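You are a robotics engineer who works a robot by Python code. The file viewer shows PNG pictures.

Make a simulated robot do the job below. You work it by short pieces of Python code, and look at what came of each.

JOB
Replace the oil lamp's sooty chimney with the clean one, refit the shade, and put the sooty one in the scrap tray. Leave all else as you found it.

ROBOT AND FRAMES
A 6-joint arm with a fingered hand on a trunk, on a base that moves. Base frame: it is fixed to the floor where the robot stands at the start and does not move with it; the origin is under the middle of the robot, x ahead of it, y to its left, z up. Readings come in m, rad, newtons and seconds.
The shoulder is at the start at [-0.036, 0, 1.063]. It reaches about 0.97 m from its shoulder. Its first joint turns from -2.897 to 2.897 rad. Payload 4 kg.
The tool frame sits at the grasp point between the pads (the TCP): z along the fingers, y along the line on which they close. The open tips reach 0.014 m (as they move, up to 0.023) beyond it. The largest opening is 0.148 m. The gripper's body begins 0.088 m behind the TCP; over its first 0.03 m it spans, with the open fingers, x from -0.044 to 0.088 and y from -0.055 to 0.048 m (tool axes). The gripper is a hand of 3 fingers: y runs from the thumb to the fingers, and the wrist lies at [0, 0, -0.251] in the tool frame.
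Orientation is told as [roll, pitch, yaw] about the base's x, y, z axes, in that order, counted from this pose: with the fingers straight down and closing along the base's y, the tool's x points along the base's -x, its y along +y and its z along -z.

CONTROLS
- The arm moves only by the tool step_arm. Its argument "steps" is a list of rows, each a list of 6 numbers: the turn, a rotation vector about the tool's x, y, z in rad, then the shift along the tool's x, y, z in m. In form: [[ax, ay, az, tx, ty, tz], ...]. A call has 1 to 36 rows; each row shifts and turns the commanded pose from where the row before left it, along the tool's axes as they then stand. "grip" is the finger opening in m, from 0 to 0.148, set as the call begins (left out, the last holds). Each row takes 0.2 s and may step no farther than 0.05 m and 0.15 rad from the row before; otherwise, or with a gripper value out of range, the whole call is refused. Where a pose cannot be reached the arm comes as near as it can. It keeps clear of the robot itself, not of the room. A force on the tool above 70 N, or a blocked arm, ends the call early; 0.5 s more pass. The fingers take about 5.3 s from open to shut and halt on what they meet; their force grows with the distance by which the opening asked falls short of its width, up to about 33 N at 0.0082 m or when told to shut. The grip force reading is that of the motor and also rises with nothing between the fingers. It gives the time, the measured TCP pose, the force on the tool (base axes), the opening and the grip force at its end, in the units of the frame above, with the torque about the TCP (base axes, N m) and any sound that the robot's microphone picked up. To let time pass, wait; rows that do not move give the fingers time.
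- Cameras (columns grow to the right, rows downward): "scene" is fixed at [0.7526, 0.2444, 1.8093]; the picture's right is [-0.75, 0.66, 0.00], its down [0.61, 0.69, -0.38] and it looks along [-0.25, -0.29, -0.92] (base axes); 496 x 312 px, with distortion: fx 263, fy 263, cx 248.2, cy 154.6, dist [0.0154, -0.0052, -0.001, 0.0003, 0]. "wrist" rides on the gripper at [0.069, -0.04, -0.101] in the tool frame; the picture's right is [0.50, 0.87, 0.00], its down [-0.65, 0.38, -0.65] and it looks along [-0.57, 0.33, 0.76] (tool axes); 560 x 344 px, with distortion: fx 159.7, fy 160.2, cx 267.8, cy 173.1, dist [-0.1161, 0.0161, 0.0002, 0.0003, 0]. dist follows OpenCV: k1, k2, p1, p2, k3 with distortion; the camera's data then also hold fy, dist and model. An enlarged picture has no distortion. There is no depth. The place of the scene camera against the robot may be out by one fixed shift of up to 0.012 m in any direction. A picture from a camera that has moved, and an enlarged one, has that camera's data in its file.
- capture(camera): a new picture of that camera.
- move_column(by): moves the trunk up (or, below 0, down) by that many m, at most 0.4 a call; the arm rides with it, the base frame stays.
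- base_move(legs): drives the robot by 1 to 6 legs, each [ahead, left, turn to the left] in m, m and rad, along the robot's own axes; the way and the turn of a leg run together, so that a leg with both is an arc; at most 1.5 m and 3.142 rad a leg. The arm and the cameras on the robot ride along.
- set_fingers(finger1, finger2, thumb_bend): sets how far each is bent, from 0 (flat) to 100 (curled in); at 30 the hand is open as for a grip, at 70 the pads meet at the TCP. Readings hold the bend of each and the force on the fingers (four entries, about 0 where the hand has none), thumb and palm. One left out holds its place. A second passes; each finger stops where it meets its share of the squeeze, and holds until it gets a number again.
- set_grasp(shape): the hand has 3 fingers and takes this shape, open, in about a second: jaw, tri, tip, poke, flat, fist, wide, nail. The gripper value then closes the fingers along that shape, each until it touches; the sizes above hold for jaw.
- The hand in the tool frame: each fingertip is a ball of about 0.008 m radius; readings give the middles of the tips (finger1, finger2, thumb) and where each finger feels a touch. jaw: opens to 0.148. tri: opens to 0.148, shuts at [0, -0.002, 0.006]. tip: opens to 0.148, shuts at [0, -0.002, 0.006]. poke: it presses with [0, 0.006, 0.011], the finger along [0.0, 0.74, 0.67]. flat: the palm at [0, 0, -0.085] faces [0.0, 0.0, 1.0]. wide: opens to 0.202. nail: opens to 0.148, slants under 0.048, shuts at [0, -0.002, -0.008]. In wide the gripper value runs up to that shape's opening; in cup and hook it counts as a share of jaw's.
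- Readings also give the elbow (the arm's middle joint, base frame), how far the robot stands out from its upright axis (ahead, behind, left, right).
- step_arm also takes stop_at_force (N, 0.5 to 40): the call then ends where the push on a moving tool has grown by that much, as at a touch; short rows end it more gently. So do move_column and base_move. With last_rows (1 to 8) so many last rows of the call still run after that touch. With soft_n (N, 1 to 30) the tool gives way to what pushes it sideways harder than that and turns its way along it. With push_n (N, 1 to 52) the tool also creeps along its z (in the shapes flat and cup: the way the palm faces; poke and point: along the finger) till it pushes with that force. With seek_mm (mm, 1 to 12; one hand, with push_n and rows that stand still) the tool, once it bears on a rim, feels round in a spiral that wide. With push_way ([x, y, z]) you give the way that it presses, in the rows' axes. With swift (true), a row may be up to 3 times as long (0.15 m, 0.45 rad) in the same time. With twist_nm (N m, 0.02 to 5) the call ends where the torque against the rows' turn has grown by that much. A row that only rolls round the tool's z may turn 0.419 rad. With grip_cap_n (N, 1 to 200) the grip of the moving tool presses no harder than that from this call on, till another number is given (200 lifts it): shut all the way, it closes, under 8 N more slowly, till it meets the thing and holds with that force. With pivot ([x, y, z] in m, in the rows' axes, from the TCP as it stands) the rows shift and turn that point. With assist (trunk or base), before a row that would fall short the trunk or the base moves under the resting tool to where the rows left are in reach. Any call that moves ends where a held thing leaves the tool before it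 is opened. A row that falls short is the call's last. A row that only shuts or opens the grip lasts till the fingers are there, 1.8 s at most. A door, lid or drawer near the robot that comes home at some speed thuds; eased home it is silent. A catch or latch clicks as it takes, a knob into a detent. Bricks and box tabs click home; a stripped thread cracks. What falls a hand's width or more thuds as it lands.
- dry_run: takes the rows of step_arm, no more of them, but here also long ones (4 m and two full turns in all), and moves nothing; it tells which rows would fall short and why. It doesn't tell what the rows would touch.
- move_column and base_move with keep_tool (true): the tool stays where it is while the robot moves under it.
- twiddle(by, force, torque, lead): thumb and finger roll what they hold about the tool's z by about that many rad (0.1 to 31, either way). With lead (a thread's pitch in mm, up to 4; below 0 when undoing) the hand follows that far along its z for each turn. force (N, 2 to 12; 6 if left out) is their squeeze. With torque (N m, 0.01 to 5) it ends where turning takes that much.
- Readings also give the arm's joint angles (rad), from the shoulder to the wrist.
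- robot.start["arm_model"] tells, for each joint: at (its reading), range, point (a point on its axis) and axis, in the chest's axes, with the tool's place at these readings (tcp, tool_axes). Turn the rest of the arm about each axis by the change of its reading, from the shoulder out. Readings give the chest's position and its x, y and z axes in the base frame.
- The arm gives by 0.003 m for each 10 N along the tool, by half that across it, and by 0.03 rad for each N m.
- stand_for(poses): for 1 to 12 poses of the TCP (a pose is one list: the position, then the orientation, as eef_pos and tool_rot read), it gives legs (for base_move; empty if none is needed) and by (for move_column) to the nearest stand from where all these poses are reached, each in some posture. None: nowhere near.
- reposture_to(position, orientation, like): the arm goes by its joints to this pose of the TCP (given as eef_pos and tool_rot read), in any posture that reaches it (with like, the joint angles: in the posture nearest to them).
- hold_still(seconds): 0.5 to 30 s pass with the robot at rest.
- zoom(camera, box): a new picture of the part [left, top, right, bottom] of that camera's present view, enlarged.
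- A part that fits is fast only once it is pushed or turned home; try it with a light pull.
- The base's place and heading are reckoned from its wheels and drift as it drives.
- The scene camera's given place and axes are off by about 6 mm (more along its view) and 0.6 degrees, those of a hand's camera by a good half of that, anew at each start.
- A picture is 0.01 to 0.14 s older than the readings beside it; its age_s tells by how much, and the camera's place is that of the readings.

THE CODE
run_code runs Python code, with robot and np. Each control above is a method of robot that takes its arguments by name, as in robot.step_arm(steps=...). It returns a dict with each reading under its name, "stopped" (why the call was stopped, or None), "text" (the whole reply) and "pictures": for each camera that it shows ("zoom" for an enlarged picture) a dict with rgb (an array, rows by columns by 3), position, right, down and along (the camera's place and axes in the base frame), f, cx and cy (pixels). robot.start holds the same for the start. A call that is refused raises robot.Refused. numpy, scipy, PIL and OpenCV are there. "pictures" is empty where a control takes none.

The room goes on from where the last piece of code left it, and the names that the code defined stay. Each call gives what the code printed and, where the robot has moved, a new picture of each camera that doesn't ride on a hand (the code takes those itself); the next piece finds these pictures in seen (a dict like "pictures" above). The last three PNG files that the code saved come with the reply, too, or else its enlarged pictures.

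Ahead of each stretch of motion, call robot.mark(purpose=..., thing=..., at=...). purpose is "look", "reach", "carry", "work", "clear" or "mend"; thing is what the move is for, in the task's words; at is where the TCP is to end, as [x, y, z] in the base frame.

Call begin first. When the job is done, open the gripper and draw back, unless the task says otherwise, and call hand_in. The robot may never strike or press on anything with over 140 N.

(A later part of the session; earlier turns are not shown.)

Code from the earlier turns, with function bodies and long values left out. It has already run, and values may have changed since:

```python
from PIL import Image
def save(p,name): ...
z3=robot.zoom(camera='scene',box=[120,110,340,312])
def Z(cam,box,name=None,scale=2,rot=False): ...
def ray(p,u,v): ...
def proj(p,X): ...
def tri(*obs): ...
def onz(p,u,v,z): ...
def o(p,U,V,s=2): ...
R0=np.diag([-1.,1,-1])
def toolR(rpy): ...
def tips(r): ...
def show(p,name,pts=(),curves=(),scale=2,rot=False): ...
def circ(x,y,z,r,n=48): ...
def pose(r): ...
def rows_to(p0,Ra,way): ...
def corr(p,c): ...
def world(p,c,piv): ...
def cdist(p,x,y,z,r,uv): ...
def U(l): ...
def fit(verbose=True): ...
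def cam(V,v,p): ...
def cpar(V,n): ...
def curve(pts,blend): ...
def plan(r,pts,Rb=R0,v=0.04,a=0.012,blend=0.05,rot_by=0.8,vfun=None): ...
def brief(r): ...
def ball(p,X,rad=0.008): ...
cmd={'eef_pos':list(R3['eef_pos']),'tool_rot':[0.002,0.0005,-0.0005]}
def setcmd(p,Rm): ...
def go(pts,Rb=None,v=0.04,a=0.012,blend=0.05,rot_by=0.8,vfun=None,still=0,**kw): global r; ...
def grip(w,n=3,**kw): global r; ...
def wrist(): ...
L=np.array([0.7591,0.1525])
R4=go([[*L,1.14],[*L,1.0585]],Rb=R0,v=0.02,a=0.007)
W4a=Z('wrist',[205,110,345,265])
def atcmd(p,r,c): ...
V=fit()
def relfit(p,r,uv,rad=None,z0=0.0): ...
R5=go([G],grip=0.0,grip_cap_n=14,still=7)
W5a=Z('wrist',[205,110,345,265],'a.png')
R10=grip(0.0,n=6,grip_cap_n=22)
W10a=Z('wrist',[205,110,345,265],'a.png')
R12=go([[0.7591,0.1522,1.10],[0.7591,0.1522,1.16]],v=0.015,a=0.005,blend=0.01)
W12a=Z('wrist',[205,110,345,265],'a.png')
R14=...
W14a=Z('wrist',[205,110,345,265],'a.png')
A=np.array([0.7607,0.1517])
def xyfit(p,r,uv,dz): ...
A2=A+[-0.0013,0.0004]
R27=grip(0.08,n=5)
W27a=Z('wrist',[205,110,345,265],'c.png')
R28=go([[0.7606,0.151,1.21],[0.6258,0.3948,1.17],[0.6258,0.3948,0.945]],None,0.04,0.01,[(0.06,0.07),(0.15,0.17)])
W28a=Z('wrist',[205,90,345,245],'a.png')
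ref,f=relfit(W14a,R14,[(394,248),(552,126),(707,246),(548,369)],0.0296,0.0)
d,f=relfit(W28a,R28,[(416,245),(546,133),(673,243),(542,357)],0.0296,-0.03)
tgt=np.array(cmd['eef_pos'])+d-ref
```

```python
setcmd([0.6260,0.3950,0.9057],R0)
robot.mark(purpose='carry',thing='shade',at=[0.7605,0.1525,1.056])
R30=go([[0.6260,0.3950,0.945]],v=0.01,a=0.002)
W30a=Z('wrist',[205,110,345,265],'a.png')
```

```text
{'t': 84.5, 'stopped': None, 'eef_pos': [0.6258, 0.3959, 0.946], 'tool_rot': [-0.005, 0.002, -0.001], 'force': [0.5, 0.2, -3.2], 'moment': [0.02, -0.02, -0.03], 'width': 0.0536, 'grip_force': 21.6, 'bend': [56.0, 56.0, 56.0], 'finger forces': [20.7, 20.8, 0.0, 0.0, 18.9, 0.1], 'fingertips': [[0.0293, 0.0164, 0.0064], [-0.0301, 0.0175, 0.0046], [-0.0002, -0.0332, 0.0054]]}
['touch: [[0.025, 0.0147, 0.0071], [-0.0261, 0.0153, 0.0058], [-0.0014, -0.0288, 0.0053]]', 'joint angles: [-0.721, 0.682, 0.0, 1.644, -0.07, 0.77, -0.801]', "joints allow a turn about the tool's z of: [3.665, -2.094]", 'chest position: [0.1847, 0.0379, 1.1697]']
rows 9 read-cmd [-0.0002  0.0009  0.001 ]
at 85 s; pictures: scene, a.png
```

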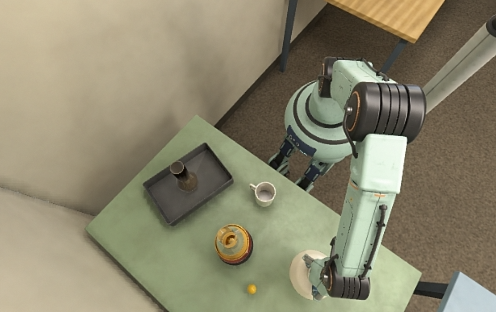

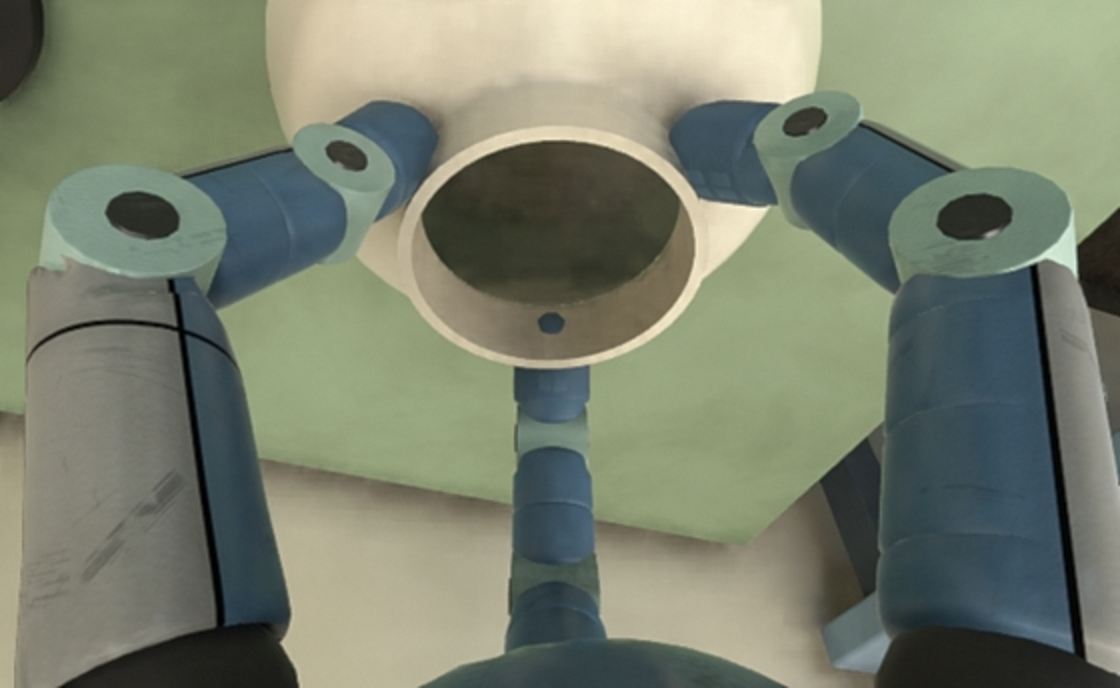

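```python
print(relfit(W27a,R27,[(413,372),(565,269),(715,368),(560,468)],0.0233,0.03))
B=np.array([0.7602,0.1522])
vf=lambda p:0.02 if (np.linalg.norm(p[:2]-B)<0.04) else 1
pts=[[0.626,0.395,1.315],[*B,1.315],[*B,1.148]]
rows,way=plan(cmd,pts,None,0.035,0.007,[(0.2,0.13),(0.05,0.028)],vfun=vf)
dr=robot.dry_run(steps=rows)['text']; print(len(rows),dr)
if 'every row' in dr:
    R31=go(pts,None,0.035,0.007,[(0.2,0.13),(0.05,0.028)],vfun=vf)
W31a=Z('wrist',[205,110,345,265],'a.png'); W31b=Z('wrist',[230,128,315,200],'b.png'); S31=Z('scene',[190,200,270,280],'c.png')
```

```text
(array([0.0003, 0.0013, 0.0345]), array([ 0.2, -0.2,  0.2, -0.3]))
30 every row is in reach
fingertips at the last pose, as now bent (base frame): [[0.731, 0.17, 1.143], [0.79, 0.171, 1.144], [0.76, 0.12, 1.145]]
{'t': 91.0, 'stopped': None, 'eef_pos': [0.7605, 0.1541, 1.1491], 'tool_rot': [-0.005, 0.002, -0.001], 'force': [-0.4, -0.7, -2.7], 'moment': [0.01, -0.03, 0.0], 'width': 0.0529, 'grip_force': 21.8, 'bend': [56.0, 56.0, 56.0], 'finger forces': [22.2, 22.3, 0.0, 0.0, 18.2, 0.0], 'fingertips': [[0.0293, 0.018, 0.0068], [-0.0289, 0.0198, 0.0053], [-0.0002, -0.0332, 0.0054]]}
['touch: [[0.0249, 0.0161, 0.0073], [-0.0262, 0.0163, 0.0061], [-0.001, -0.0285, 0.005]]', 'joint angles: [-0.22, 0.45, 0.0, 1.379, -0.021, 1.248, -1.344]', "joints allow a turn about the tool's z of: [4.363, -1.571]", 'chest position: [0.1847, 0.0378, 1.1696]']
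rows 30 read-cmd [0.0003 0.0019 0.0011]
at 91 s; pictures: scene, a.png, b.png, c.png
```

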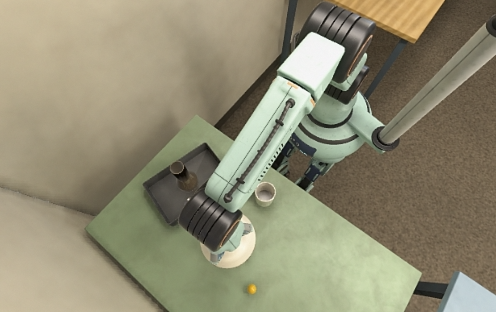

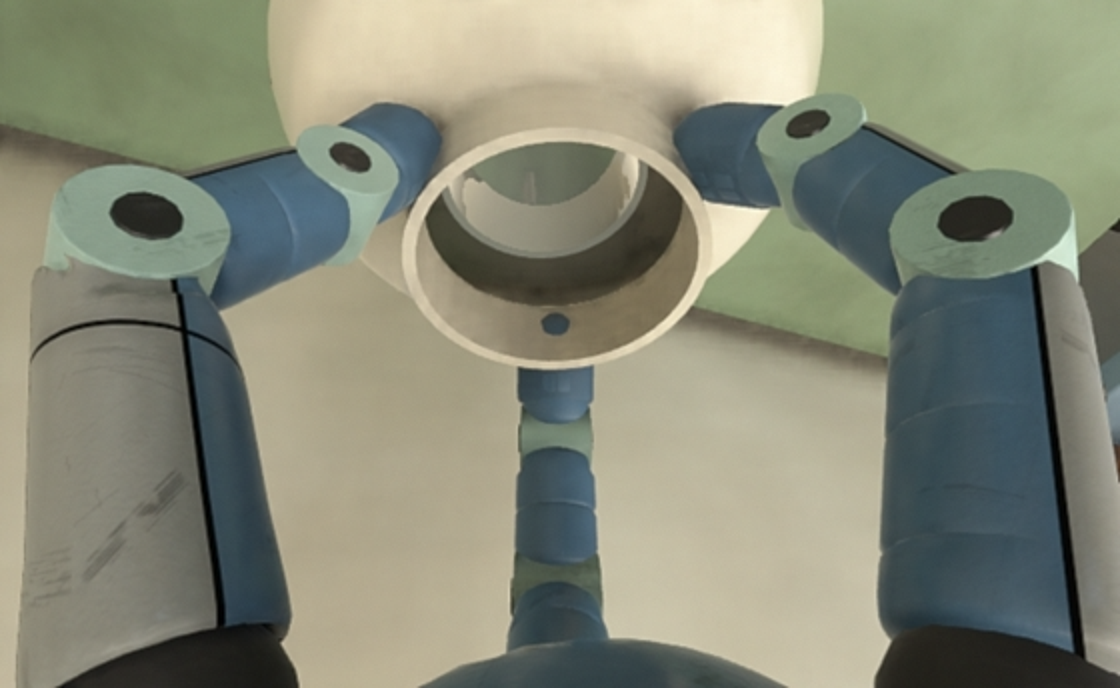

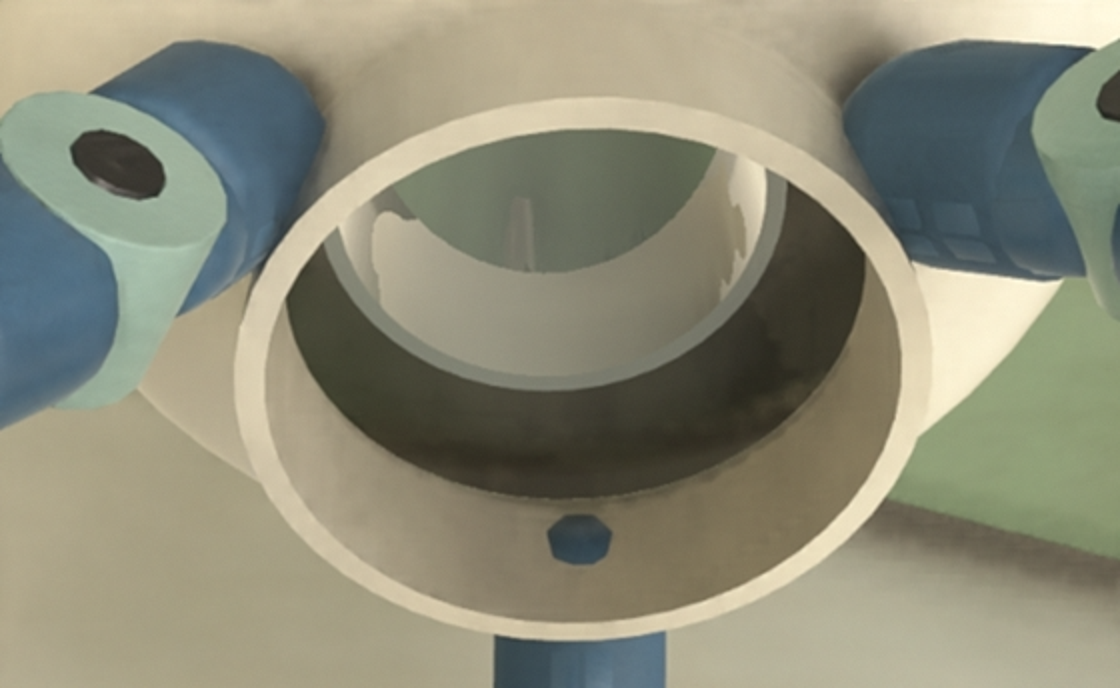

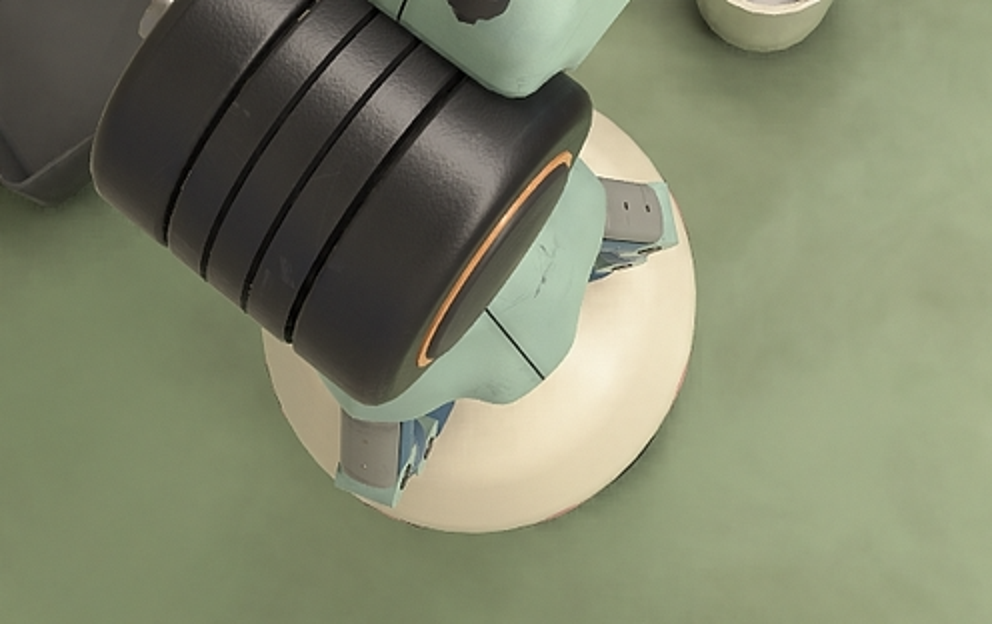

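```python
n,f=relfit(W31b,R31,[(234,380),(590,96),(932,370),(570,641),(330,184),(830,172)],0.0296,0.0); print('neck',n,f)
uvc=[(324,243),(550,390),(787,190),(400,340),(700,340)]
print('chim',relfit(W31b,R31,uvc,0.0233,-0.025), xyfit(W31b,R31,uvc,1.1235-R31['eef_pos'][2]))
print('neck inner base',xyfit(W31b,R31,[(287,305),(570,498),(866,265),(380,440),(760,440)],n[2]-0.018))
print('removal: neck',relfit(W12a,R12,[(396,248),(553,129),(708,246),(549,370)],0.0296,0.0),'chim',xyfit(W12a,R12,[(452,178),(548,232),(641,168)],1.1235-R12['eef_pos'][2]))
```

```text
neck [0.0015 0.0017 0.0041] [-0.6  0.2  0.   0.4  0.5 -0.3]
chim (array([ 0.0007, -0.0012, -0.025 ]), array([ 0.4,  1. ,  0. , -1. , -0.4])) [ 0.0011 -0.001   0.0234]
neck inner base [0.0015 0.0015 0.0274]
removal: neck (array([0.0019, 0.0016, 0.0048]), array([ 0.2, -0.2,  0.2, -0.3])) chim [0.0004 0.0001 0.0236]
at 91 s; pictures: none, as the robot has not moved
```

```python
B2=B+[-0.0008,-0.0025]
R32=go([[*B2,1.142],[*B2,1.045]],None,0.005,0.002,0.003,vfun=lambda p:0.003 if p[2]<1.066 else 1,stop_at_force=4.5)
W32a=Z('wrist',[205,110,345,265],'a.png')
```

```text
{'t': 96.3, 'stopped': "stopped in row 24: the force on the tool changed by as much as was asked; the commanded pose now lies on the row's line, as far along as the tool got", 'eef_pos': [0.7594, 0.1502, 1.0558], 'tool_rot': [-0.002, 0.004, -0.003], 'force': [0.2, 0.7, -1.7], 'moment': [0.07, 0.03, 0.0], 'width': 0.053, 'grip_force': 22.0, 'bend': [56.0, 56.0, 56.0], 'finger forces': [22.5, 23.5, 0.1, 0.1, 18.0, 0.0], 'fingertips': [[0.0277, 0.0186, 0.0053], [-0.0289, 0.0198, 0.0053], [0.0005, -0.0324, 0.0051]]}
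['touch: [[0.0254, 0.0164, 0.0065], [-0.0256, 0.0167, 0.0074], [-0.0013, -0.0277, 0.005]]', 'joint angles: [-0.209, 0.529, 0.0, 1.527, -0.019, 1.021, -1.351]', "joints allow a turn about the tool's z of: [4.363, -1.571]", 'chest position: [0.1846, 0.0377, 1.1696]', "stopped in row 24: the force on the tool changed by as much as was asked; the commanded pose now lies on the row's line, as far along as the tool got"]
rows 26 read-cmd [0. 0. 0.]
at 96 s; pictures: scene, a.png
```

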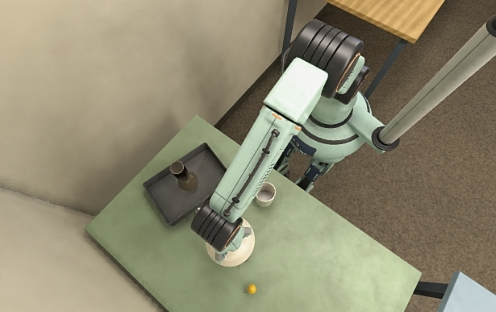

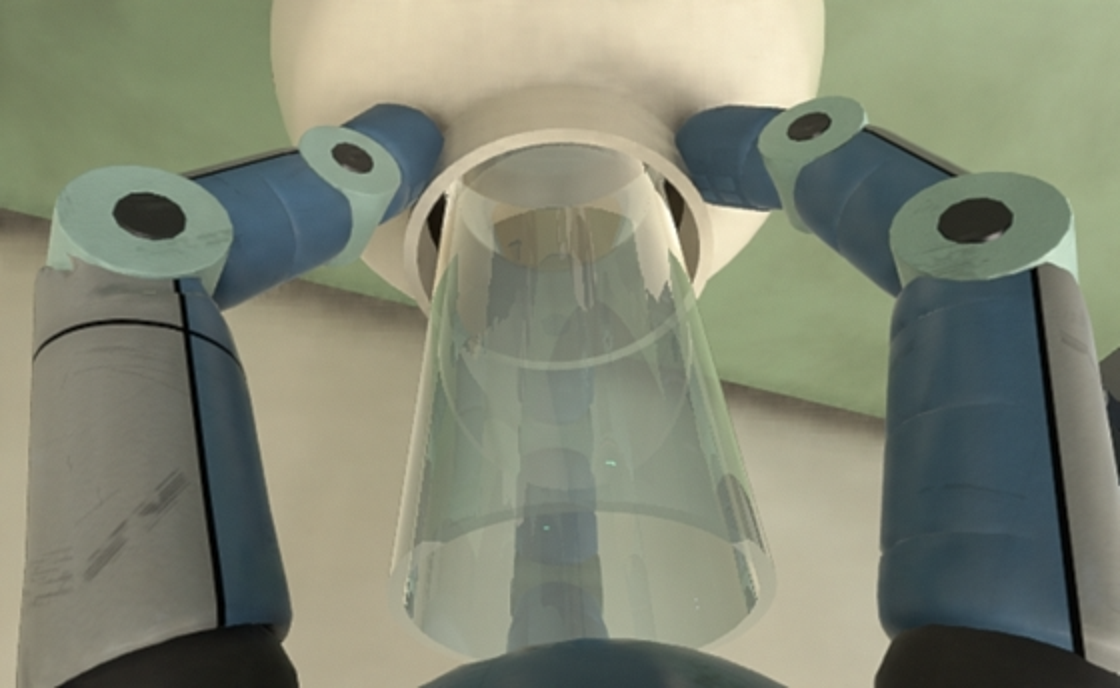

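```python
for nm,p,rr,nk,ch,rad in [('orig open',W4a,R4,[(399,228),(556,107),(706,226),(450,140),(660,140)],[(375,552),(580,446),(770,536),(560,638)],0.0239),
 ('orig gripped',W5a,R5,[(389,228),(548,105),(697,226)],[(358,552),(565,448),(756,540),(555,640)],0.0239),
 ('reseated',W10a,R10,[(397,248),(555,127),(709,246)],[(366,588),(580,484),(774,570)],0.0239),
 ('now',W32a,R32,[(403,248),(560,128),(715,246)],[(388,595),(590,502),(777,585)],0.0233)]:
    a,_=relfit(p,rr,nk,0.0296,0.0); b,_=relfit(p,rr,ch,rad,0.06)
    print(nm,'neck',(a+rr['eef_pos']).round(4),'chimney',(b+rr['eef_pos']).round(4),'diff',(b-a).round(4))
show(W10a,'a.png'); show(W4a,'b.png')
```

```text
orig open neck [0.7612 0.1539 1.0606] chimney [0.7606 0.1542 1.1235] diff [-0.0006  0.0003  0.0629]
orig gripped neck [0.7613 0.153  1.0594] chimney [0.7608 0.1532 1.1226] diff [-0.0005  0.0002  0.0632]
reseated neck [0.7615 0.1532 1.0608] chimney [0.7601 0.1525 1.1237] diff [-0.0014 -0.0007  0.0629]
now neck [0.7595 0.1512 1.0613] chimney [0.7604 0.1523 1.124 ] diff [0.0009 0.0011 0.0627]
at 96 s; pictures: a.png, b.png
```

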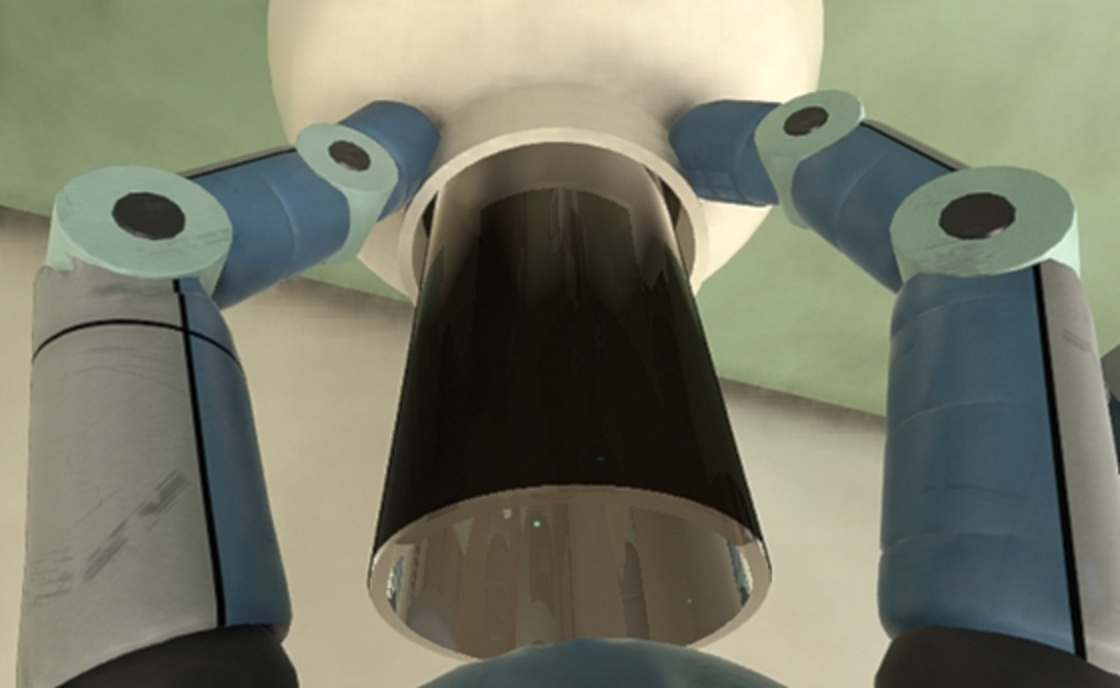

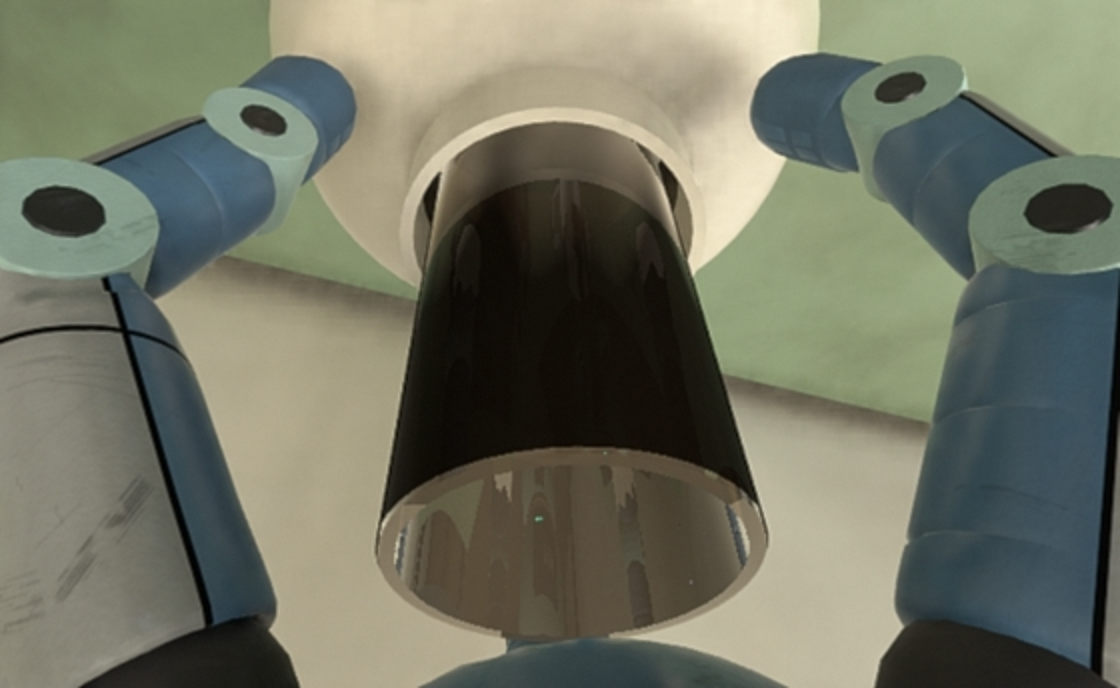

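```python
setcmd([0.7594,0.1503,1.056],R0)
robot.mark(purpose='clear',thing='shade',at=[0.52,-0.03,1.22])
R33=grip(0.09,n=5)
W33a=Z('wrist',[205,110,345,265])
R34=go([[0.7594,0.1508,1.22],[0.52,-0.03,1.22]],None,0.035,0.008,[(0.06,0.09)],grip=0.148)
W34=wrist(); uv=proj(corr(W34,V['w']),[*L,0.98])[0]
W34a=Z('wrist',[int(uv[0]-60),int(uv[1]-58),int(uv[0]+60),int(uv[1]+68)],'a.png',rot=True)
S34=Z('scene',[200,212,260,270],'b.png')
S34b=Z('scene',[120,110,340,312])
im=np.concatenate([z3['pictures']['zoom']['rgb'],S34b['rgb']],1); Image.fromarray(im).resize((1488,468),Image.BICUBIC).save('c.png')
```

```text
{'t': 98.2, 'stopped': None, 'eef_pos': [0.7598, 0.1493, 1.0561], 'tool_rot': [-0.004, 0.002, -0.001], 'force': [0.3, -0.1, -0.7], 'moment': [-0.02, 0.03, -0.01], 'width': 0.0894, 'grip_force': 0.1, 'bend': [46.0, 46.0, 46.0], 'finger forces': [0.0, 0.0, 0.0, 0.1, 0.0, 0.0], 'fingertips': [[0.0457, 0.0262, 0.006], [-0.0456, 0.0264, 0.0057], [-0.0003, -0.0526, 0.0062]]}
['mean force: [-0.28, 0.06, -0.12]', 'joint angles: [-0.209, 0.531, 0.0, 1.524, -0.021, 1.021, -1.351]', "joints allow a turn about the tool's z of: [4.363, -1.571]", 'chest position: [0.1845, 0.0377, 1.1696]']
read-cmd [ 0.0004 -0.001   0.0001]
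{'t': 101.9, 'stopped': None, 'eef_pos': [0.5189, -0.0304, 1.2207], 'tool_rot': [-0.002, 0.002, -0.001], 'force': [0.6, -0.8, 0.2], 'moment': [0.02, 0.01, 0.0], 'width': 0.1475, 'grip_force': 0.0, 'bend': [30.0, 30.0, 30.0], 'finger forces': [0.0, 0.0, 0.0, 0.0, 0.0, 0.0], 'fingertips': [[0.0714, 0.0409, 0.0058], [-0.071, 0.0406, 0.0056], [0.0001, -0.0821, 0.0049]]}
['joint angles: [0.23, -0.243, 0.0, 2.066, 0.014, 1.251, -1.805]', "joints allow a turn about the tool's z of: [4.712, -1.047]", 'chest position: [0.1845, 0.0377, 1.1696]']
rows 17 read-cmd [-0.0011 -0.0004  0.0007]
at 102 s; pictures: scene, a.png, b.png, c.png
```

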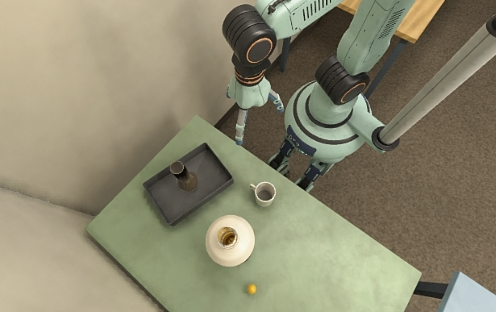

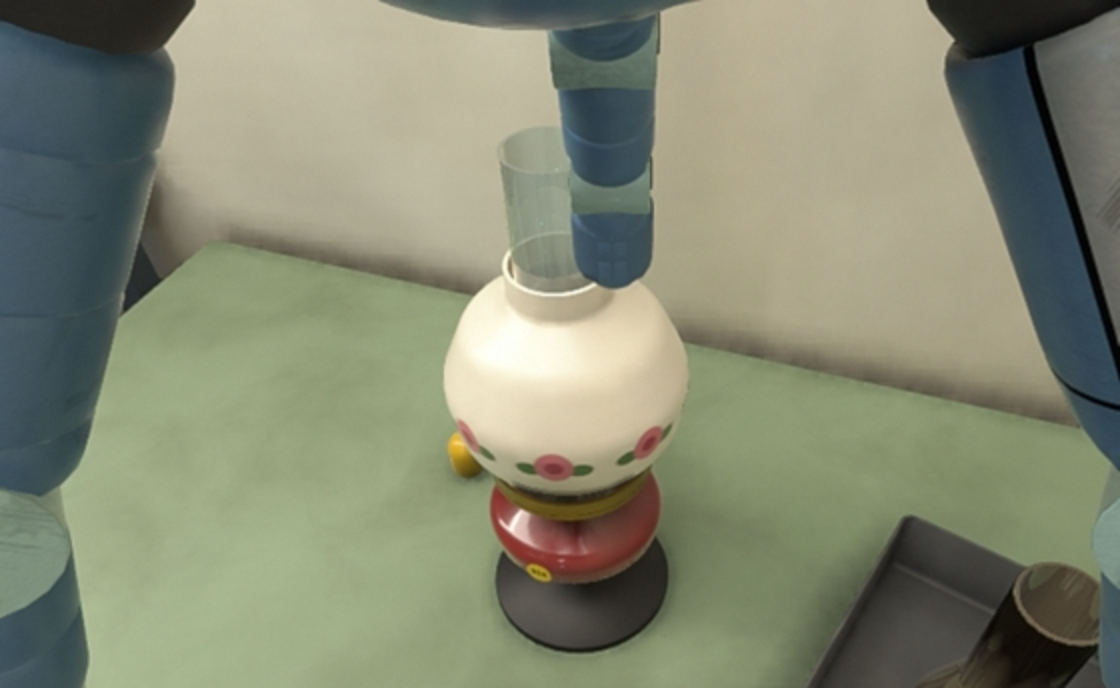

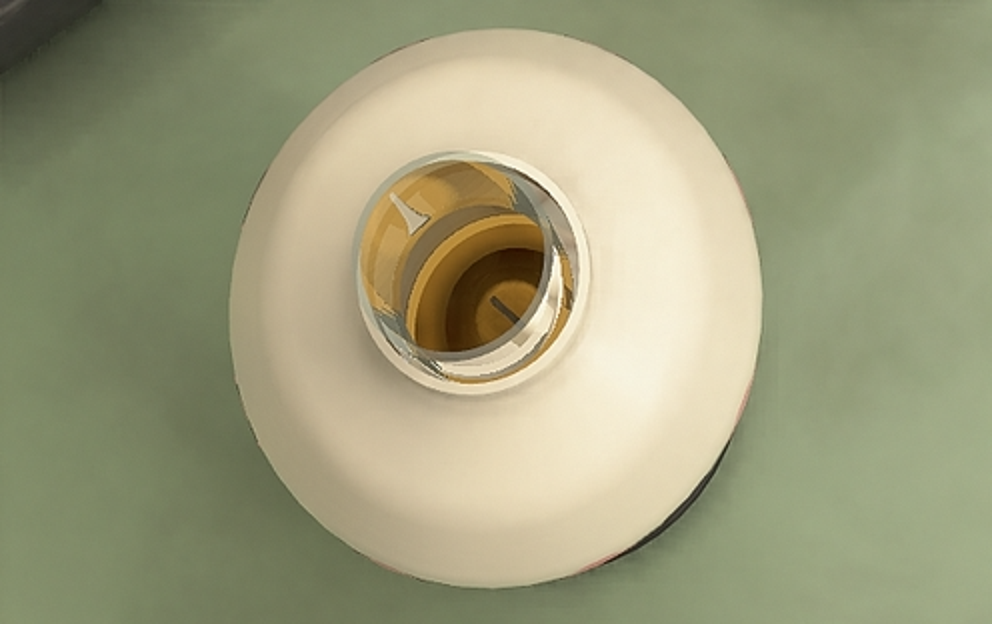

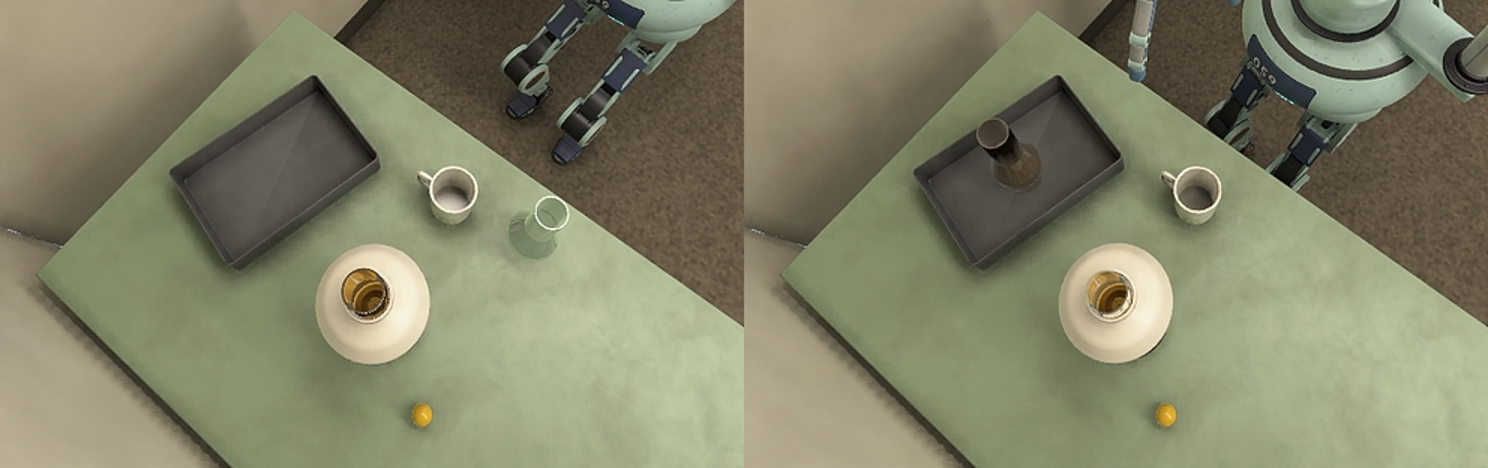

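Request:
hand_in()

```text
Handed in.
```

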